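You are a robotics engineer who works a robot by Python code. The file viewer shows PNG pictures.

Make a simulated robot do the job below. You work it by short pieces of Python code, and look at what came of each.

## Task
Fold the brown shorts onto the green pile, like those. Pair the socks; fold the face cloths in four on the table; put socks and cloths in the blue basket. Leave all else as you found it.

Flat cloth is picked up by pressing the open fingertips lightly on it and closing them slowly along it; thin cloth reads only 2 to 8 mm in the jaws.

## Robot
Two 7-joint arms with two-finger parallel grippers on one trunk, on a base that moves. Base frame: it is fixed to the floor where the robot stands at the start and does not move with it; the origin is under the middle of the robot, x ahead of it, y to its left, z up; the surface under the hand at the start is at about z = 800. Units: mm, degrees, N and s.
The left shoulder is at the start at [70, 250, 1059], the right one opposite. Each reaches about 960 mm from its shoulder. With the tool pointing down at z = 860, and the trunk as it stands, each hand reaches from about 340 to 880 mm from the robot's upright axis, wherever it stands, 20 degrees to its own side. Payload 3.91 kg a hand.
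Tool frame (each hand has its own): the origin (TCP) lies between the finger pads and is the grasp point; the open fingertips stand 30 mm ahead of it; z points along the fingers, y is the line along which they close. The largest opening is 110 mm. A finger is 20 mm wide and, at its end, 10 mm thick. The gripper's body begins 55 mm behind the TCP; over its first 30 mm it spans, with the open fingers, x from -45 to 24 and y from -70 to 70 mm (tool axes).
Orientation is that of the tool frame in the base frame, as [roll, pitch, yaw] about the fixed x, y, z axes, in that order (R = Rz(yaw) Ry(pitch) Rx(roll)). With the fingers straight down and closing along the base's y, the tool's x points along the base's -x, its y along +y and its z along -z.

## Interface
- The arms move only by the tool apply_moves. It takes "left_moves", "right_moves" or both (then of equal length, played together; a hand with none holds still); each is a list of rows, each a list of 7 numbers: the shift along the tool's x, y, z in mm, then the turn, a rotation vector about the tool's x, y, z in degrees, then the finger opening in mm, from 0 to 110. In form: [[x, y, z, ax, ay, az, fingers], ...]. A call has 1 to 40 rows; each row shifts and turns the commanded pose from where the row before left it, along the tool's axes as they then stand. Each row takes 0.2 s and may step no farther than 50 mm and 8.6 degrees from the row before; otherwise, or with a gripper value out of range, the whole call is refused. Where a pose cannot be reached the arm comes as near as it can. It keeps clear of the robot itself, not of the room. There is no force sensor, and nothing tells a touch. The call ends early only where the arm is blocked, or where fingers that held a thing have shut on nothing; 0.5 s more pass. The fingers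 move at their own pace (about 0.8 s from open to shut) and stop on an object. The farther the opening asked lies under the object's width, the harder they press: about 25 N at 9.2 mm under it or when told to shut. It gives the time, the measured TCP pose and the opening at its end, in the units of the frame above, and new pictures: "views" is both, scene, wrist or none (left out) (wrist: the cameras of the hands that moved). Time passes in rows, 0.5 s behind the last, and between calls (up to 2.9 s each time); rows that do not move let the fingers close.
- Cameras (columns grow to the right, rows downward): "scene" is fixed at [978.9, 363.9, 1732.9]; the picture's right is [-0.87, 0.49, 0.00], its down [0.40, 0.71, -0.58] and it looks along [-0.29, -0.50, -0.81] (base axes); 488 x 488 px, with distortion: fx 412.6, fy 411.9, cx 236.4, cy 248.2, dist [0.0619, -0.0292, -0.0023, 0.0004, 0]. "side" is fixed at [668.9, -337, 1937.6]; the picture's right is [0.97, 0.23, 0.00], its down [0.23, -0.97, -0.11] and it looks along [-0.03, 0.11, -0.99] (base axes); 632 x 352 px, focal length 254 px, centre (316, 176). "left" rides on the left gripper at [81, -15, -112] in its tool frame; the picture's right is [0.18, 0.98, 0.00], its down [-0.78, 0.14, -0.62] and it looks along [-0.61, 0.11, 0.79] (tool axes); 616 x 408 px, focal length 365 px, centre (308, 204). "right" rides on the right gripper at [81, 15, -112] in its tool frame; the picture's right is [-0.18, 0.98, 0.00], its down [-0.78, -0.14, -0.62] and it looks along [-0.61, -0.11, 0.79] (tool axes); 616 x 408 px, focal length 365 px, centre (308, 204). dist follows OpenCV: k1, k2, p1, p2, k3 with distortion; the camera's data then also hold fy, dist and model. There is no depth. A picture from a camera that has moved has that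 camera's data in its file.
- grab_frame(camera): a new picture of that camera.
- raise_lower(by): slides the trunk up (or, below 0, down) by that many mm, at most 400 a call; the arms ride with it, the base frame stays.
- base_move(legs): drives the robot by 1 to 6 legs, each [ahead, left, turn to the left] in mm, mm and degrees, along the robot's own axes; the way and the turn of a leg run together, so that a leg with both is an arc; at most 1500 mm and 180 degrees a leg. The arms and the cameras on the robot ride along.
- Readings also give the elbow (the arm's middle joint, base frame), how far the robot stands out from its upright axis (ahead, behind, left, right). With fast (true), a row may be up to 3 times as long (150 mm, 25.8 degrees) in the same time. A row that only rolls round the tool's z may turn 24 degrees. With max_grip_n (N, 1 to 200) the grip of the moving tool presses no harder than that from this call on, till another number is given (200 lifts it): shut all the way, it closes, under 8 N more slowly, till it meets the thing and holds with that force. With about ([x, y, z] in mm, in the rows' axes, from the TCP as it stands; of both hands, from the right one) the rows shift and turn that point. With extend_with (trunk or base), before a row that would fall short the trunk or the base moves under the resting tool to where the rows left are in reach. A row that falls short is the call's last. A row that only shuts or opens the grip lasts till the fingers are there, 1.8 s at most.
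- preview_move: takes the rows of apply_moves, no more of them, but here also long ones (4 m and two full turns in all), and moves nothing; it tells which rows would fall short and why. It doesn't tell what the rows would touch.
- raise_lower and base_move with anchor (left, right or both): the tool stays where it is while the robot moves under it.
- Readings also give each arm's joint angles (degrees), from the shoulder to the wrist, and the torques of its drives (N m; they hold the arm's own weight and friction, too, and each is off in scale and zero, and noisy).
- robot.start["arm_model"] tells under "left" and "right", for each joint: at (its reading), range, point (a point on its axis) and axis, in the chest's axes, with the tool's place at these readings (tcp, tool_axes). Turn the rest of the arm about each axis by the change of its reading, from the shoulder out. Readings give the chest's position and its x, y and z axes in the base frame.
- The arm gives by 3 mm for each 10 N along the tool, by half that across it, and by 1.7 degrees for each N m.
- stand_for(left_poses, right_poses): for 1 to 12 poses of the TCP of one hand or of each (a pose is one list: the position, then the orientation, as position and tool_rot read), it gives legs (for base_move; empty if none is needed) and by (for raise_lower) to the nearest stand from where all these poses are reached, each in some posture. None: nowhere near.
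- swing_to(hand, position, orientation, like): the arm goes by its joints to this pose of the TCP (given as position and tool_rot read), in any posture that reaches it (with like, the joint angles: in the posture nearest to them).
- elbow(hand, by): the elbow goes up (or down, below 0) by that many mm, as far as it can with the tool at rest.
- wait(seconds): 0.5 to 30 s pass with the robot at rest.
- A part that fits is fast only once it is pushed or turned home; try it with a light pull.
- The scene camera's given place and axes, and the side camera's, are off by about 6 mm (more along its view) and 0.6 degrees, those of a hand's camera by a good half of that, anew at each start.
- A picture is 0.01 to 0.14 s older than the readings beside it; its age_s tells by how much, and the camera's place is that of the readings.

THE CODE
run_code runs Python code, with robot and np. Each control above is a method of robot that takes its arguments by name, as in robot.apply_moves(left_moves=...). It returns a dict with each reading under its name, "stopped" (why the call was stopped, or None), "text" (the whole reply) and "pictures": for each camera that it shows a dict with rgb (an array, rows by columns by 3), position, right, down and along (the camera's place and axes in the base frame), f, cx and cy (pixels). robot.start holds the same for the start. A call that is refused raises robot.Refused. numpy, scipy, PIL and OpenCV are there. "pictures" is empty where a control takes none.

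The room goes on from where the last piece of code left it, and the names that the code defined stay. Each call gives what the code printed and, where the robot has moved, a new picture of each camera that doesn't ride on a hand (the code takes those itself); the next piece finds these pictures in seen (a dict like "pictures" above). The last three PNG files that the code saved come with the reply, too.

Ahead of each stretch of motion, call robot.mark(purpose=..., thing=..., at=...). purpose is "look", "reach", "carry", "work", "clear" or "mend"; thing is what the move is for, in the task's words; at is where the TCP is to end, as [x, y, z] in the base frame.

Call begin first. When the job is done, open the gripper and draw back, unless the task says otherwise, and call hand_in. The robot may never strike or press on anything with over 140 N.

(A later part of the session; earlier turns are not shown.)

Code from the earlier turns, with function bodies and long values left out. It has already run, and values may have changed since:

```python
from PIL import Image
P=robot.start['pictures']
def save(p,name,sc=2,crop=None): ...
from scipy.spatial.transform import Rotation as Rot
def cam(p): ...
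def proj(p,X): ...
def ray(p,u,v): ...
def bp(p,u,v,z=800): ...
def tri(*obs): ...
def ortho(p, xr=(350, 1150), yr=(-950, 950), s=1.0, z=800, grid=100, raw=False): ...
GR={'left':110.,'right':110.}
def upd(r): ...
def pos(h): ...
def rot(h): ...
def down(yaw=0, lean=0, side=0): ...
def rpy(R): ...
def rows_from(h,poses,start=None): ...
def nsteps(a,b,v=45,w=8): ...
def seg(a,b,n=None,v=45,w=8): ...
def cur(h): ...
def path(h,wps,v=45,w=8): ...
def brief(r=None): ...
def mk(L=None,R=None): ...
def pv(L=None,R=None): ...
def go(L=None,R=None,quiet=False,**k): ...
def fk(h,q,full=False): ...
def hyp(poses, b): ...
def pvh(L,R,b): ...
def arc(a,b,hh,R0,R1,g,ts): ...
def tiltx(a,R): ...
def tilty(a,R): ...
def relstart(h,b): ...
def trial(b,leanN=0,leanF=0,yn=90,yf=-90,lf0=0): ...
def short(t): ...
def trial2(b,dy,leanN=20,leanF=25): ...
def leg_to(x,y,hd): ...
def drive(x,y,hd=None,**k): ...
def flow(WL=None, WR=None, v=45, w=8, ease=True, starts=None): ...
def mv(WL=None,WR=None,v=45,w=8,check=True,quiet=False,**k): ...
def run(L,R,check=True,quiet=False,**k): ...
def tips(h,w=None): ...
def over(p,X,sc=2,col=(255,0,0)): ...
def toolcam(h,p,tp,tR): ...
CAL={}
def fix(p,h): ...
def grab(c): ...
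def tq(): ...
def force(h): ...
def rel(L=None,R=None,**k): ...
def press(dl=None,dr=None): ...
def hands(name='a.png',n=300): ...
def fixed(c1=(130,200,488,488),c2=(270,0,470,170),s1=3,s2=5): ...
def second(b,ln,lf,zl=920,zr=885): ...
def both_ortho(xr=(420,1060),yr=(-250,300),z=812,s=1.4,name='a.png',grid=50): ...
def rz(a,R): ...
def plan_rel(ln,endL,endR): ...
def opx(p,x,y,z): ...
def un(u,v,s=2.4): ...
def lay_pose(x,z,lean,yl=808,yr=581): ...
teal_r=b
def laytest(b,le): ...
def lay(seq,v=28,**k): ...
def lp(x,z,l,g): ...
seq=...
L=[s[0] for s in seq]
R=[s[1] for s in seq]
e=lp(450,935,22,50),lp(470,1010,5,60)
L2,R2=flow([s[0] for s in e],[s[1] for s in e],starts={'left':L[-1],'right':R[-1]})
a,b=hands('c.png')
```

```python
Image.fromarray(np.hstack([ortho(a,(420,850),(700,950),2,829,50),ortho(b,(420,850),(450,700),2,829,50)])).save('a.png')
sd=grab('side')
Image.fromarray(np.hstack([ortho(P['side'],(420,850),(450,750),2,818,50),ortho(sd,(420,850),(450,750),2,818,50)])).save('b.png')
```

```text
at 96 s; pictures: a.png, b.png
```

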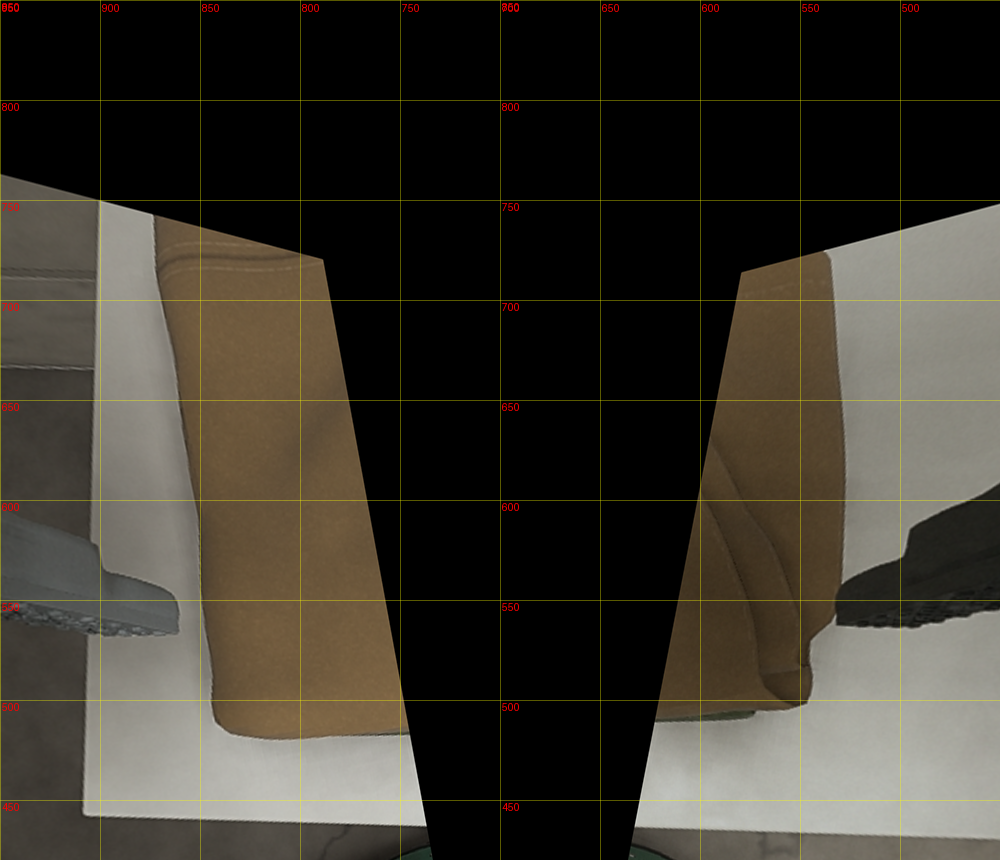

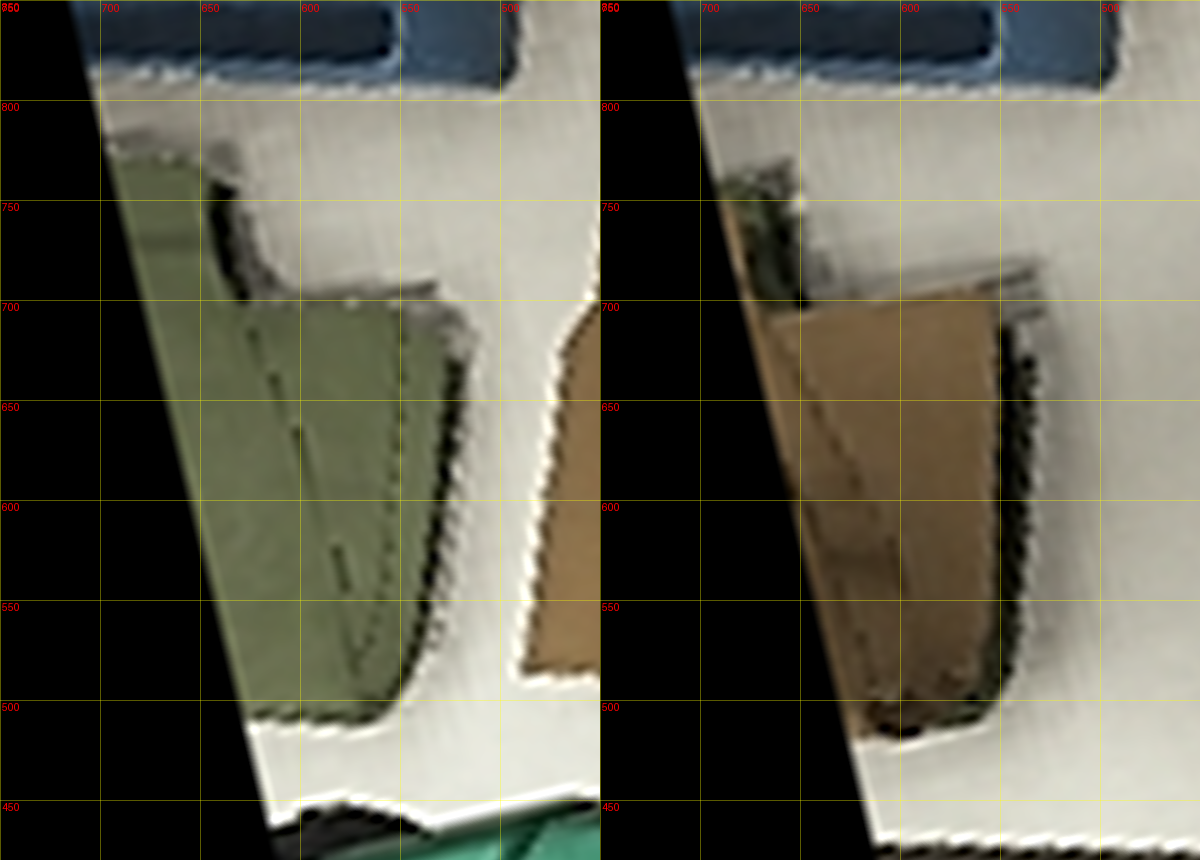

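```python
FIXD={'scene':np.array([0,0,-10.]),'side':np.array([0,0,-10.])}
def grab(c):
    p=robot.grab_frame(camera=c)['pictures'][c]
    if c in CAL: return fix(p,c)
    q=dict(p); q['position']=p['position']+FIXD[c]; return q
def both_ortho(xr=(420,1060),yr=(-250,300),z=806,s=1.4,name='a.png',grid=50):
    a=grab('scene');b=grab('side')
    Image.fromarray(np.hstack([ortho(a,xr,yr,s,z,grid),ortho(b,xr,yr,s,z,grid)])).save(name); return a,b
xr,yr=(420,860),(-700,-200)
sc,sd=both_ortho(xr,yr,806,1.5)
sc_clear,sd_clear=sc,sd
Image.fromarray(ortho(teal_r,(480,1100),(-420,-50),1.8,806,50)).save('b.png')
from scipy import ndimage as ndi
def sockmasks(p):
    im=ortho(p,xr,yr,1,806,raw=True).astype(float); m=(im.mean(2)<105)&(np.ptp(im,axis=2)<25)
    lab,n=ndi.label(ndi.binary_opening(m,iterations=2)); out=[]
    for i in range(1,n+1):
        r,c=np.nonzero(lab==i)
        if len(r)>15000: out.append(np.stack([xr[1]-r,yr[1]-c],1).astype(float))
    return sorted(out,key=lambda q:q[:,0].mean())
from scipy.spatial import cKDTree
def reg(B,A):
    cb,ca=B.mean(0),A.mean(0); t=cKDTree(A); best=None
    for th in np.arange(-20,20,.5):
        R=Rot.from_euler('z',th,degrees=True).as_matrix()[:2,:2]
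        e=t.query((B[::15]-cb)@R.T+ca)[0].mean()
        if best is None or e<best[0]: best=(e,th,R)
    return best[0],best[1],cb,ca,best[2]
for p in(sc,sd):
    A,B=sockmasks(p); e,th,cb,ca,R2=reg(B,A); print(len(A),len(B),e,th,cb,ca)
```

```text
34990 35409 0.39038712027147965 8.0 [ 736.77195063 -471.14905815] [ 569.02054873 -441.14389826]
34025 34341 0.38964426120204415 8.0 [ 731.14163827 -467.9431292 ] [ 563.43418075 -438.0026745 ]
at 96 s; pictures: a.png, b.png
```

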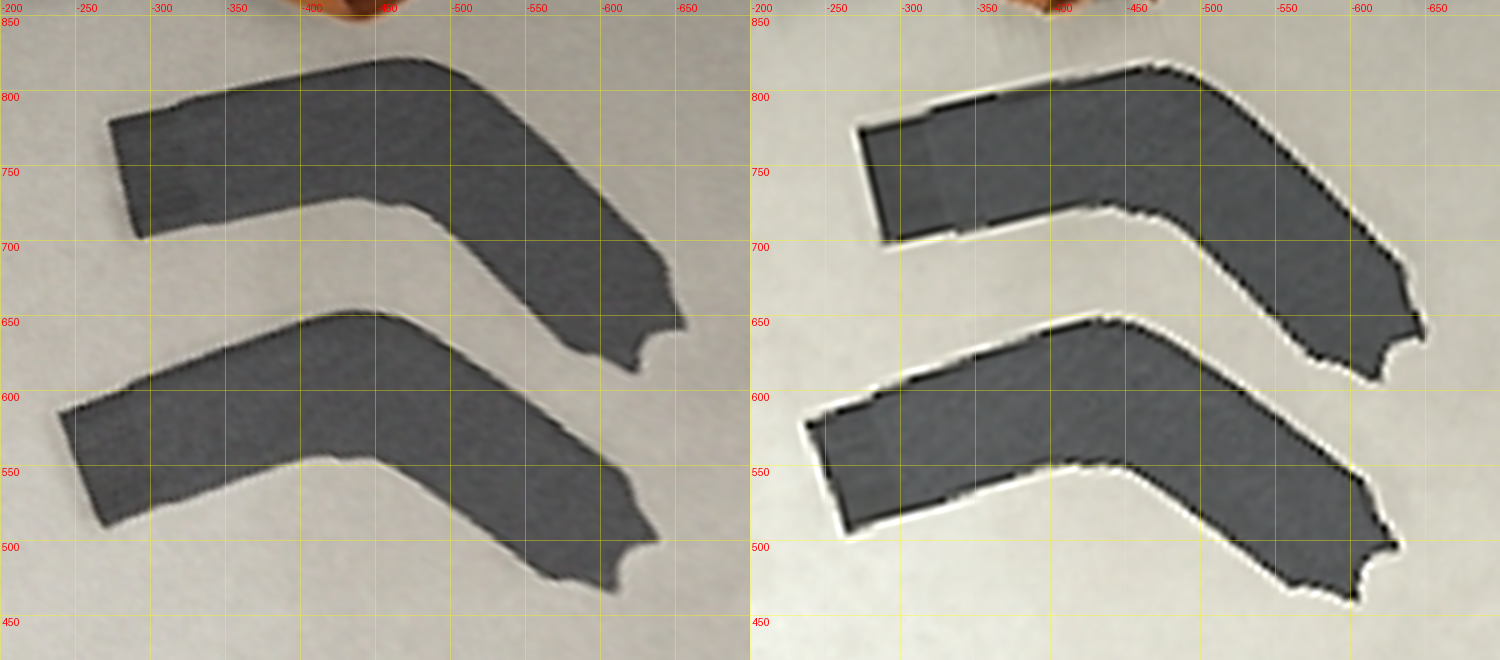

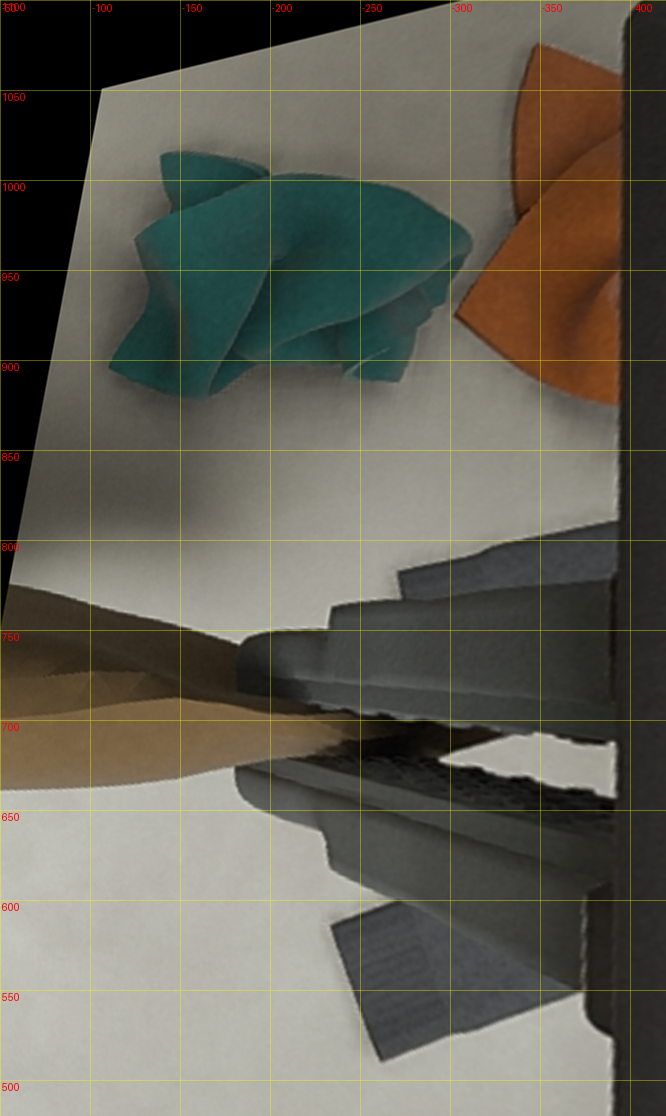

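```python
CZ={'left':None,'right':None}   # commanded height while a hand presses on something
def cpos(h):
    p=pos(h)
    if CZ[h] is not None: p[2]=CZ[h]
    return p
def cur(h): return (cpos(h),rot(h),GR[h])
def rows_from(h,poses,start=None):
    p,R=start if start else (cpos(h),rot(h)); out=[]
    for q,Q,g in poses:
        out.append([*map(float,R.inv().apply(np.asarray(q,float)-p)),*map(float,(R.inv()*Q).as_rotvec(degrees=True)),float(g)])
        p,R=np.asarray(q,float),Q
    return out
def go(L=None,R=None,quiet=False,**k):
    r=upd(robot.apply_moves(**mk(L,R),**k))
    for h,Q in(('left',L),('right',R)):
        if Q:
            GR[h]=Q[-1][2]; z=Q[-1][0][2]
            CZ[h]=z if (z<860 and pos(h)[2]-z>1.0 and not r['stopped']) else None
    if not quiet: brief(); print('  CZ',CZ)
    if r['stopped']: print('STOPPED',r['text'][:600])
    return r
cb,ca=np.array([735,-469.5]),np.array([567.5,-439.5]); R2=Rot.from_euler('z',8,degrees=True).as_matrix()[:2,:2]
toA=lambda p:(np.array(p[:2])-cb)@R2.T+ca
pc,pt=np.array([750,-325.]),np.array([668,-598.])
RLs,RRs=down(12),down(-47)
b=(70,-430,0,1199)
print(short(pvh([(np.r_[pc,900],RLs,36),(np.r_[pc,835],RLs,36),(np.r_[toA(pc),840],rz(8,RLs),36)],[(np.r_[pt,900],RRs,36),(np.r_[pt,835],RRs,36),(np.r_[toA(pt),840],rz(8,RRs),36)],b)['text']))
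robot.mark(purpose='reach',thing='socks',at=[750,-325,835])
drive(70,-430,0)
mv([([735,-327,900],RLs,36)],[([657,-588,900],RRs,36)])
a,b=hands('c.png')
Image.fromarray(np.hstack([ortho(a,(600,1000),(-500,-200),2,806,50),ortho(b,(550,950),(-750,-450),2,806,50)])).save('a.png')
```

```text
every row is in reach
t 102.0 stopped None base [72.8, -428.5, 0.5] chest [77.7, -429.0, 1199.1]
  left [517.7, -291.9, 1007.8] [-174.9, -5.4, -89.6] w 58.2 elb [432.1, 69.1, 1323.0] q [114.7, 40.1, -117.9, 129.1, -87.2, 63.7, -4.9]
  right [520.0, -520.9, 1008.7] [175.0, -4.9, 91.4] w 60.8 elb [465.0, -883.9, 1324.0] q [112.8, 34.0, -114.9, 126.8, -86.6, 64.7, -1.5]
t 105.3 stopped None base [72.7, -428.2, 0.5] chest [78.9, -428.2, 1199.3]
  left [734.8, -326.2, 899.3] [-179.7, -0.1, -167.8] w 36.1 elb [520.2, -49.9, 1225.9] q [95.2, 20.7, -114.8, 80.0, -80.7, 68.0, -111.8]
  right [657.0, -586.8, 900.7] [-179.8, 0.3, 133.0] w 36.8 elb [488.0, -878.0, 1250.0] q [100.1, 33.1, -119.9, 100.1, -85.8, 64.9, -68.6]
  CZ {'left': None, 'right': None}
at 105 s; pictures: scene, side, c.png, a.png
```

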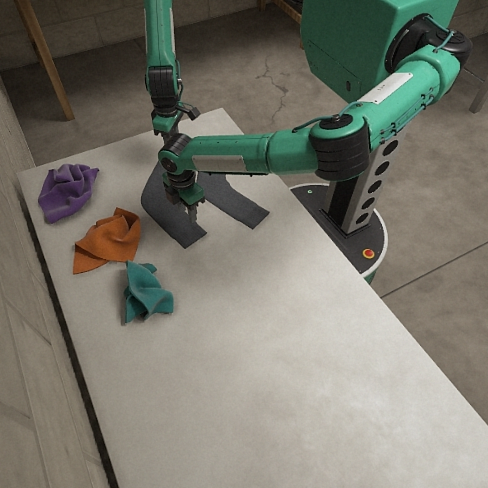

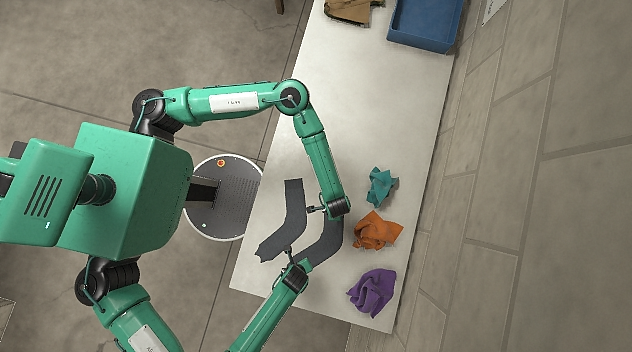

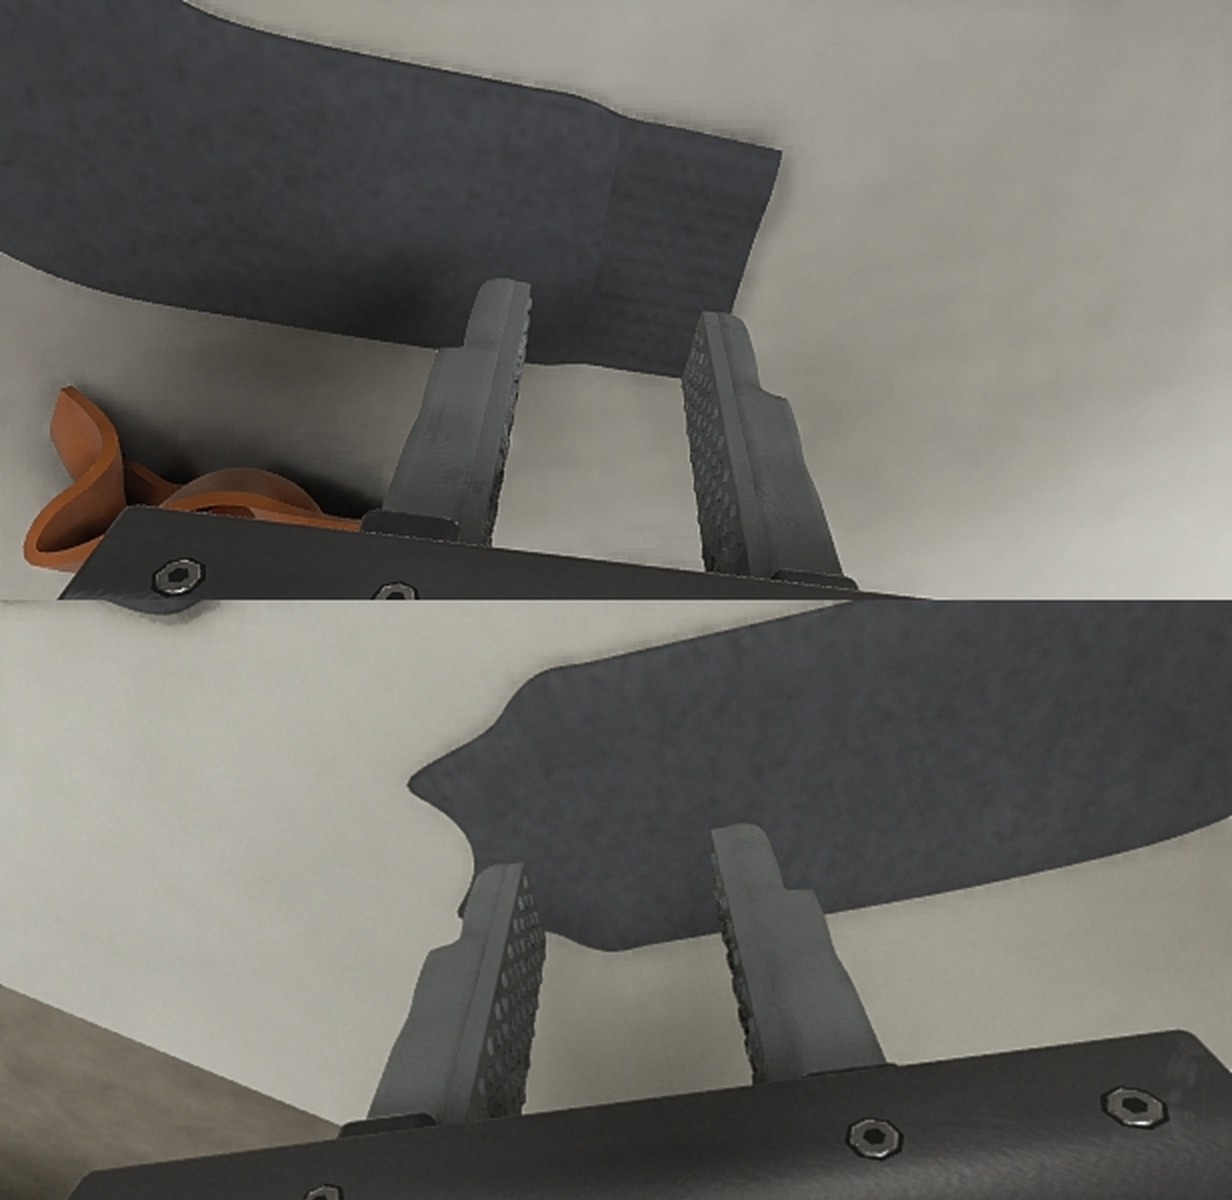

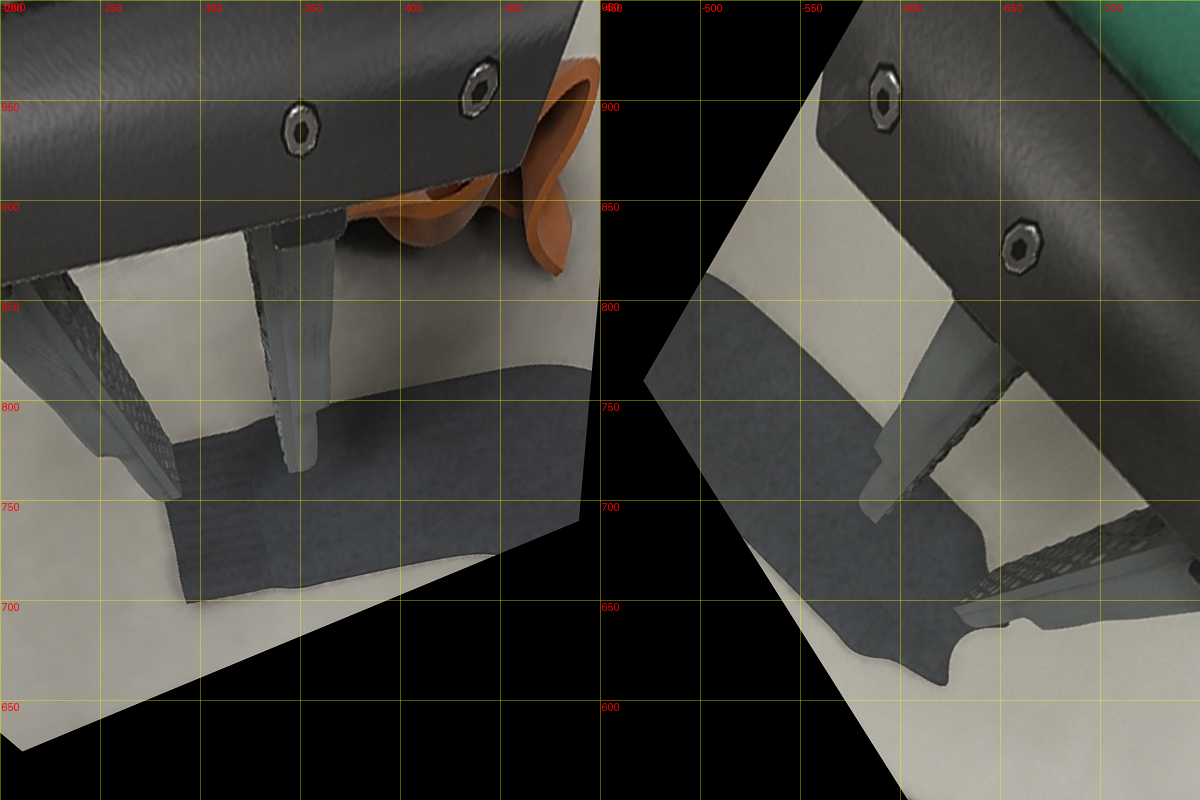

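```python
pc,pt=np.array([747,-326.]),np.array([665,-596.])
mv([([*pc,855],RLs,38),([*pc,833],RLs,38)],[([*pt,855],RRs,38),([*pt,833],RRs,38)],v=25); tq()
def closing(h,shift=0,step=7,dz=0,end=0):
    # slow close; the TCP shifts by 'shift' along tool y over the closing
    p,R,g=cur(h); n=int(np.ceil((g-10)/step)); ws=list(np.linspace(g,10,n+1)[1:])+[end,end]
    fr=[(g-max(w,3))/(g-3) for w in ws]; out=[]
    for i,(w,f) in enumerate(zip(ws,fr)):
        out.append((p+R.apply([0.02*(i+1),shift*f,0])+[0,0,-dz],R,float(round(w,1))))
    return out
if CZ['left'] and CZ['right']:
    run(closing('left',-16),closing('right',16)); a,b=hands('c.png')
```

```text
t 106.7 stopped None base [72.7, -428.2, 0.5] chest [77.5, -428.2, 1195.0]
  left [747.3, -325.8, 835.9] [-180.0, 0.2, -168.3] w 36.1 elb [526.8, -68.8, 1185.0] q [89.8, 17.8, -116.6, 73.3, -82.3, 64.2, -114.8]
  right [665.0, -595.6, 834.0] [179.7, -0.2, 133.0] w 36.8 elb [496.0, -870.0, 1213.9] q [94.9, 31.7, -122.9, 95.3, -88.4, 59.0, -70.6]
  CZ {'left': np.float64(833.0), 'right': None}
  tq L [23.81, -0.88, 6.63, 0.05, 0.32, 0.19, -0.02] R [27.53, -0.11, 8.55, -0.97, 0.05, 0.16, -0.05]
at 107 s; pictures: scene, side
```

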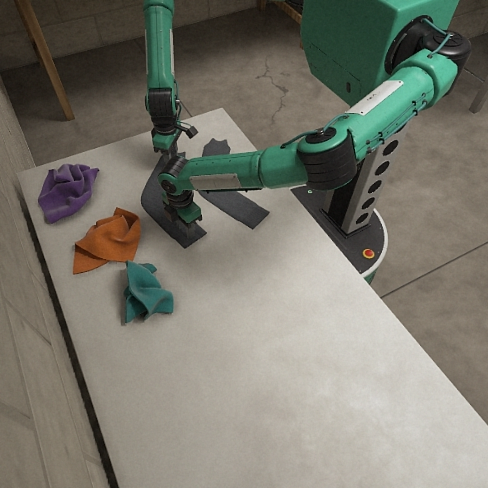

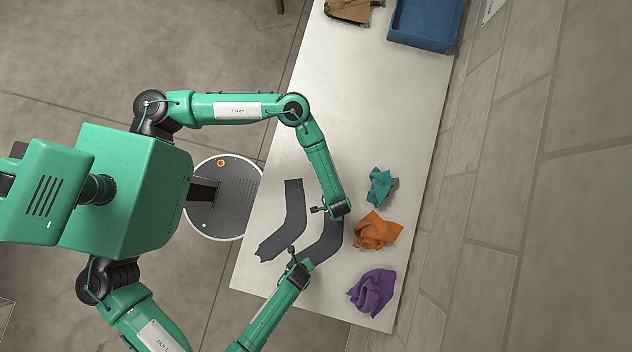

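```python
CZ['right']=833.
run(closing('left',-16),closing('right',16,dz=2)); a,b=hands('c.png')
```

```text
t 108.3 stopped None base [72.7, -428.2, 0.5] chest [77.6, -428.1, 1195.4]
  left [750.6, -341.4, 836.1] [179.9, 0.3, -168.2] w 4.0 elb [531.0, -83.1, 1183.0] q [89.4, 15.7, -116.2, 71.4, -82.1, 64.8, -114.5]
  right [676.6, -584.9, 834.2] [179.7, -0.2, 133.1] w 3.3 elb [502.0, -858.0, 1211.0] q [94.2, 29.8, -122.0, 92.7, -87.5, 59.5, -71.4]
  CZ {'left': np.float64(832.9995811218301), 'right': np.float64(831.084193789084)}
at 108 s; pictures: scene, side, c.png
```

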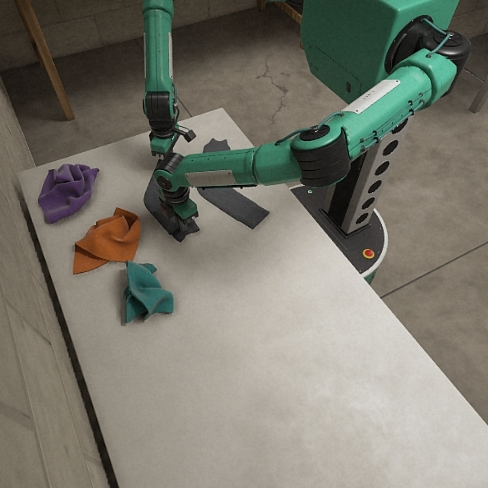

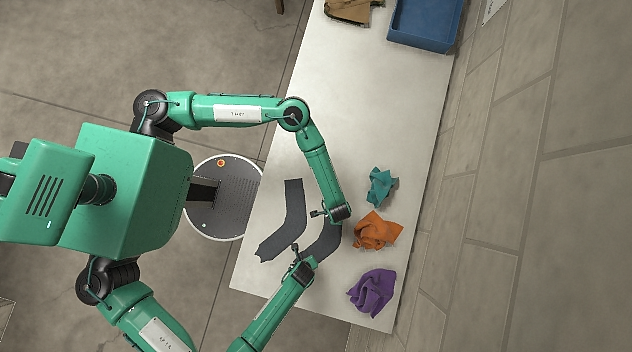

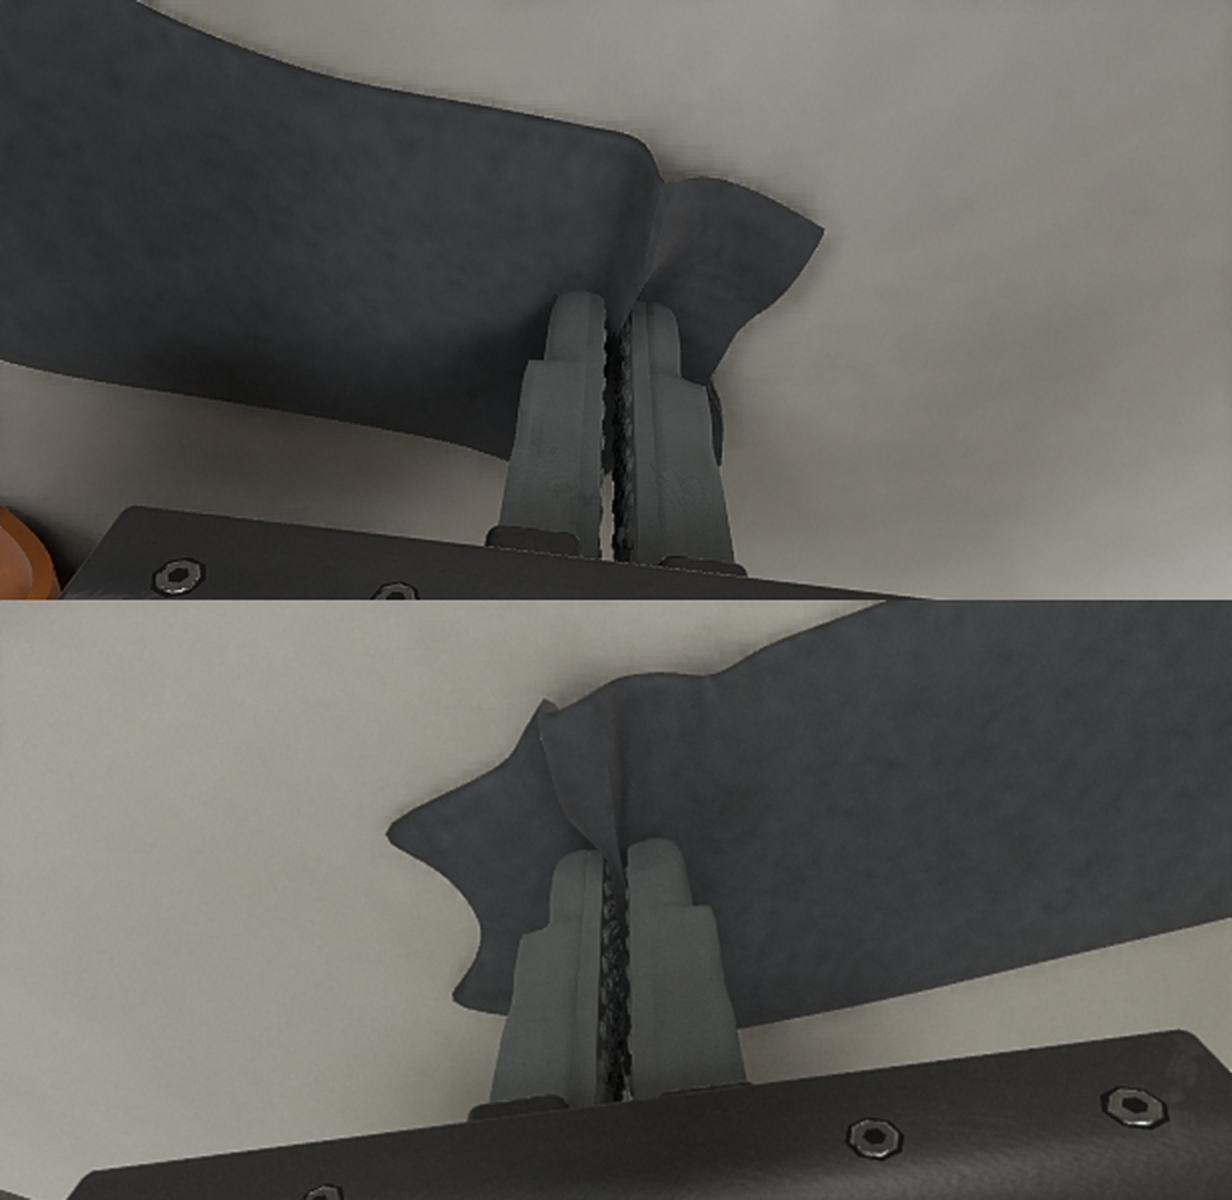

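```python
def hop(h,Rq):
    p0=pos(h)[:2]; p1=toA(p0)
    W=[(.08,875),(.42,935),(.75,885),(1,843)]
    return [([*(p0+(p1-p0)*f),z],rz(8*f,Rq),0) for f,z in W]
robot.mark(purpose='carry',thing='socks',at=[*toA(pos('left')).round().tolist(),843])
mv(hop('left',RLs),hop('right',RRs),v=28)
a,b=hands('c.png'); sc,sd=both_ortho(xr,yr,806,1.5)
```

```text
t 111.2 stopped None base [72.7, -428.2, 0.5] chest [78.3, -427.9, 1201.5]
  left [564.8, -310.5, 844.3] [179.8, -0.2, -160.0] w 3.9 elb [499.1, 2.1, 1224.0] q [95.3, 28.6, -123.1, 110.8, -96.9, 60.0, -77.8]
  right [525.8, -561.1, 843.3] [-179.6, -0.1, 141.0] w 3.3 elb [492.1, -877.1, 1224.9] q [95.7, 32.8, -125.0, 118.6, -101.8, 60.0, -53.1]
  CZ {'left': np.float64(843.0), 'right': None}
at 111 s; pictures: scene, side, c.png, a.png
```

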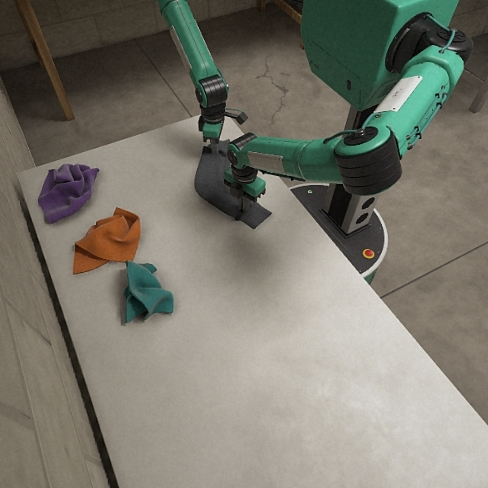

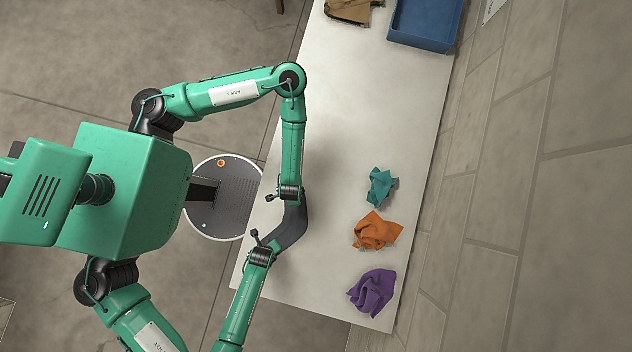

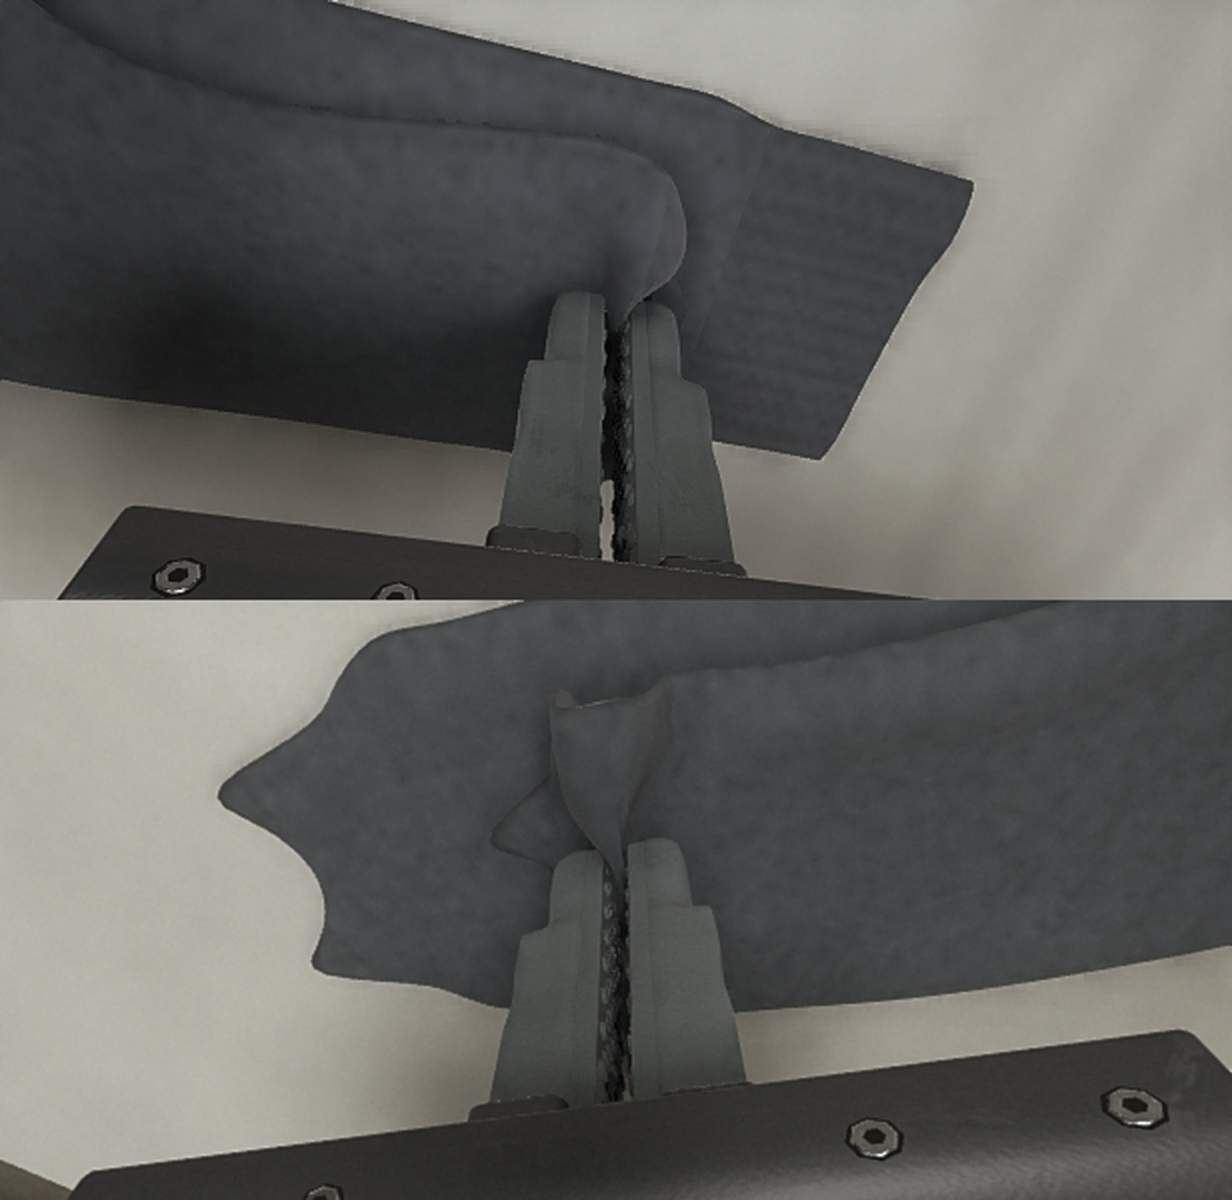

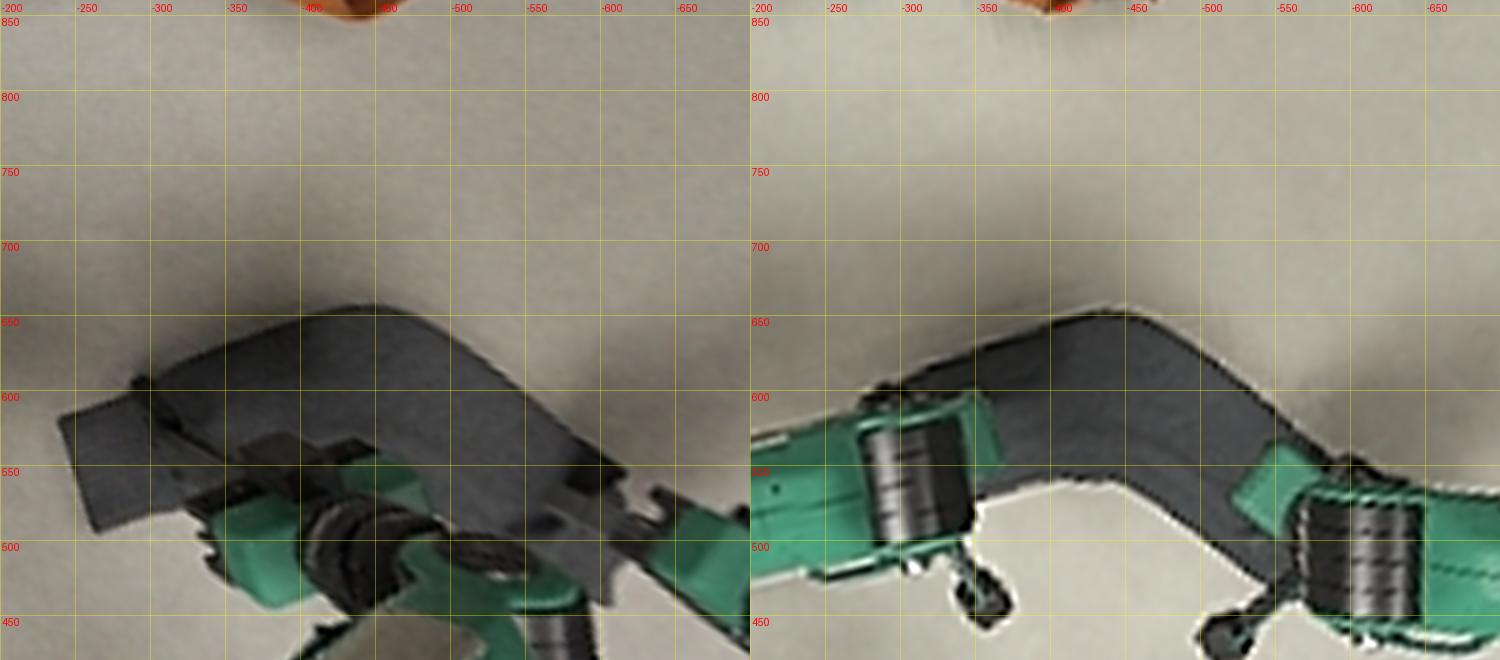

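```python
def lean_to(R,az,a):
    # lean the fingers by a degrees toward azimuth az
    ax=np.array([np.sin(np.radians(az)),-np.cos(np.radians(az)),0]); return Rot.from_rotvec(ax*np.radians(a))*R
def tipw(p,R,g): return (np.array(p,float)-R.apply([0,0,30]),R,g)
def dirv(az): return np.array([np.cos(np.radians(az)),np.sin(np.radians(az)),0])
CZ['left']=None
RL0,RR0=down(20),down(-39)
tl=pos('left')-[0,0,30]; tr=pos('right')-[0,0,30]
sl=-12*dirv(20); sr=-13*dirv(-39)
print(lean_to(RL0,110,40).apply([0,0,1]))
WL=[tipw(tl+sl*.6+dirv(110)*8+[0,0,30],lean_to(RL0,110,25),0),tipw(tl+sl+dirv(110)*16+[0,0,34],lean_to(RL0,110,45),0),tipw(tl+sl+dirv(110)*3+[0,0,6],lean_to(RL0,110,40),0)]
WR=[tipw(tr+sr*.6+dirv(231)*8+[0,0,30],lean_to(RR0,231,25),0),tipw(tr+sr+dirv(231)*16+[0,0,34],lean_to(RR0,231,45),0),tipw(tr+sr+dirv(231)*3+[0,0,6],lean_to(RR0,231,40),0)]
L,R=flow(WL,WR,v=20); pv(L,R)
```

```text
[-0.21984631  0.60402277 -0.76604444]
left hand would fall short: row 5, 6 (row 5: the arm would meet the other arm; short by 1.0 mm and 5.0 degrees; another posture of the arm reaches the last pose; with extend_with the robot looks for a place from which the rows are in reach)
right hand would fall short: row 5, 6 (row 5: the arm would meet the other arm; short by 1.0 mm and 4.0 degrees; another posture of the arm reaches the last pose; with extend_with the robot looks for a place from which the rows are in reach)
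at 111 s; pictures: scene, side
```

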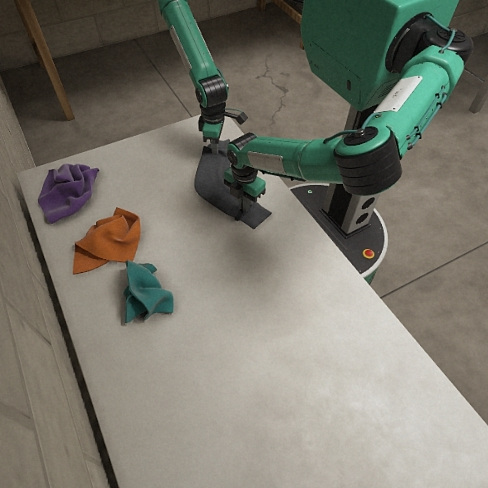

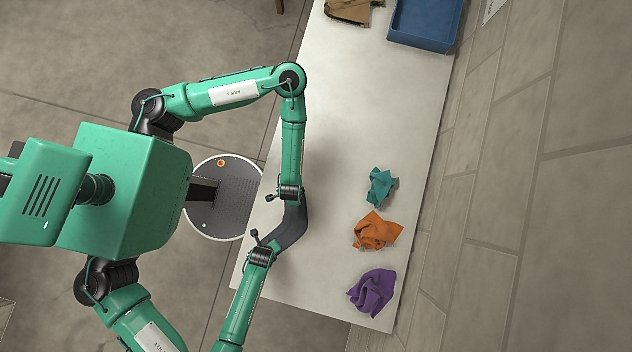

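```python
robot.mark(purpose='mend',thing='socks',at=[548,-330,843])
L,_=flow(WL,None,v=20); r=pv(L)
if 'every row' in r['text']:
    run(L,None); a=grab('left'); save(a['rgb'][:300],'c.png',2); save(grab('scene'),'a.png',6,(170,110,300,250))
```

```text
every row is in reach
t 113.5 stopped None base [72.7, -428.2, 0.5] chest [78.5, -428.7, 1199.1]
  left [559.7, -330.4, 843.0] [140.0, 0.0, -160.0] w 3.9 elb [541.1, -157.0, 1218.1] q [94.5, 4.6, -128.5, 91.1, -77.2, 91.1, -79.8]
  right [526.4, -561.8, 843.4] [-179.7, -0.2, 141.0] w 3.3 elb [490.9, -878.1, 1224.1] q [96.0, 32.9, -124.9, 118.7, -101.4, 60.2, -53.2]
  CZ {'left': None, 'right': None}
at 113 s; pictures: scene, side, c.png, a.png
```

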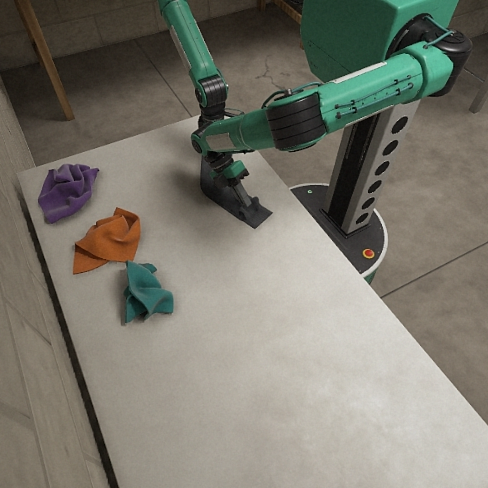

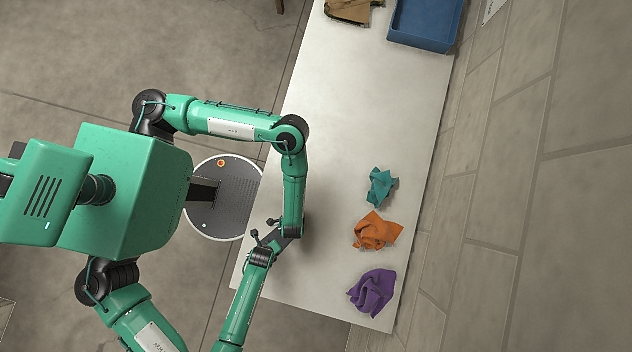

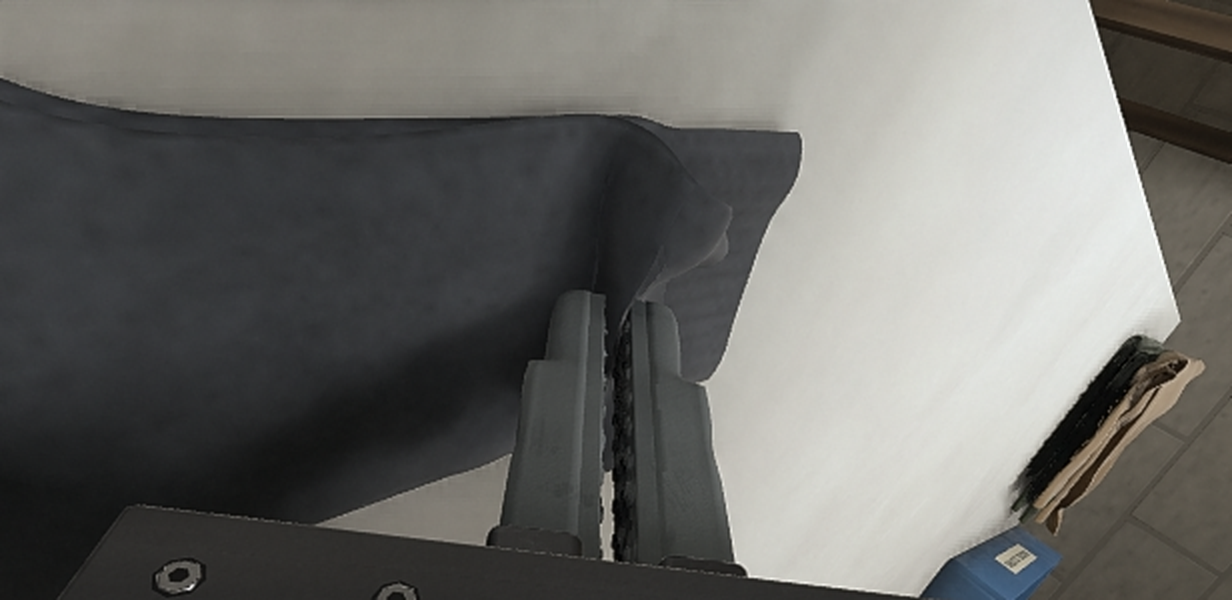

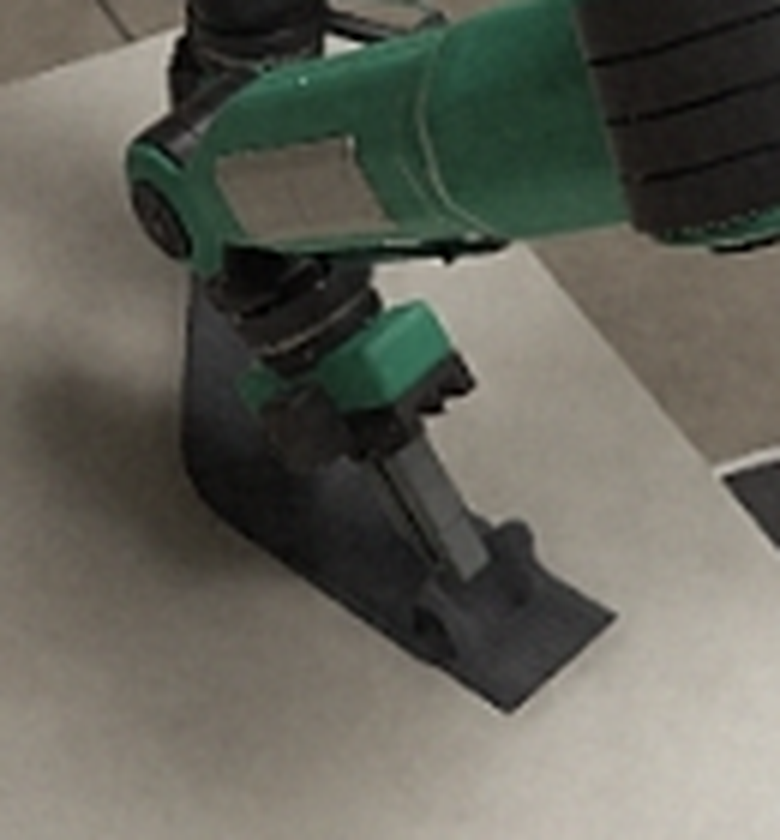

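```python
robot.mark(purpose='clear',thing='socks',at=[600,-270,950])
p,R0,_=cur('left'); ty=R0.apply([0,1,0])
L=[(p+ty*6,R0,16),(p+ty*13,R0,30),(p+ty*17+[0,0,2],R0,36)]
L2,_=flow([(p+ty*20+[0,0,30],lean_to(RL0,110,28),38),([610,-270,950],down(10),40)],None,starts={'left':L[-1]})
run(L+L2,None,quiet=True)
robot.mark(purpose='mend',thing='socks',at=[525,-545,843])
mv(None,WR,v=20)
b=grab('right'); save(b['rgb'][:300],'c.png',2); sc,sd=both_ortho(xr,yr,806,1.5)
```

```text
t 118.8 stopped None base [72.7, -428.2, 0.5] chest [78.6, -426.9, 1198.5]
  left [609.3, -268.3, 949.8] [180.0, 0.3, -169.9] w 38.7 elb [464.0, 46.8, 1276.0] q [104.9, 36.2, -117.5, 110.1, -85.2, 68.5, -100.1]
  right [525.4, -540.9, 842.7] [-140.0, 0.2, 140.8] w 3.3 elb [541.2, -742.0, 1207.0] q [92.8, 12.1, -126.2, 95.3, -70.7, 89.7, -64.3]
  CZ {'left': None, 'right': None}
at 119 s; pictures: scene, side, c.png, a.png
```

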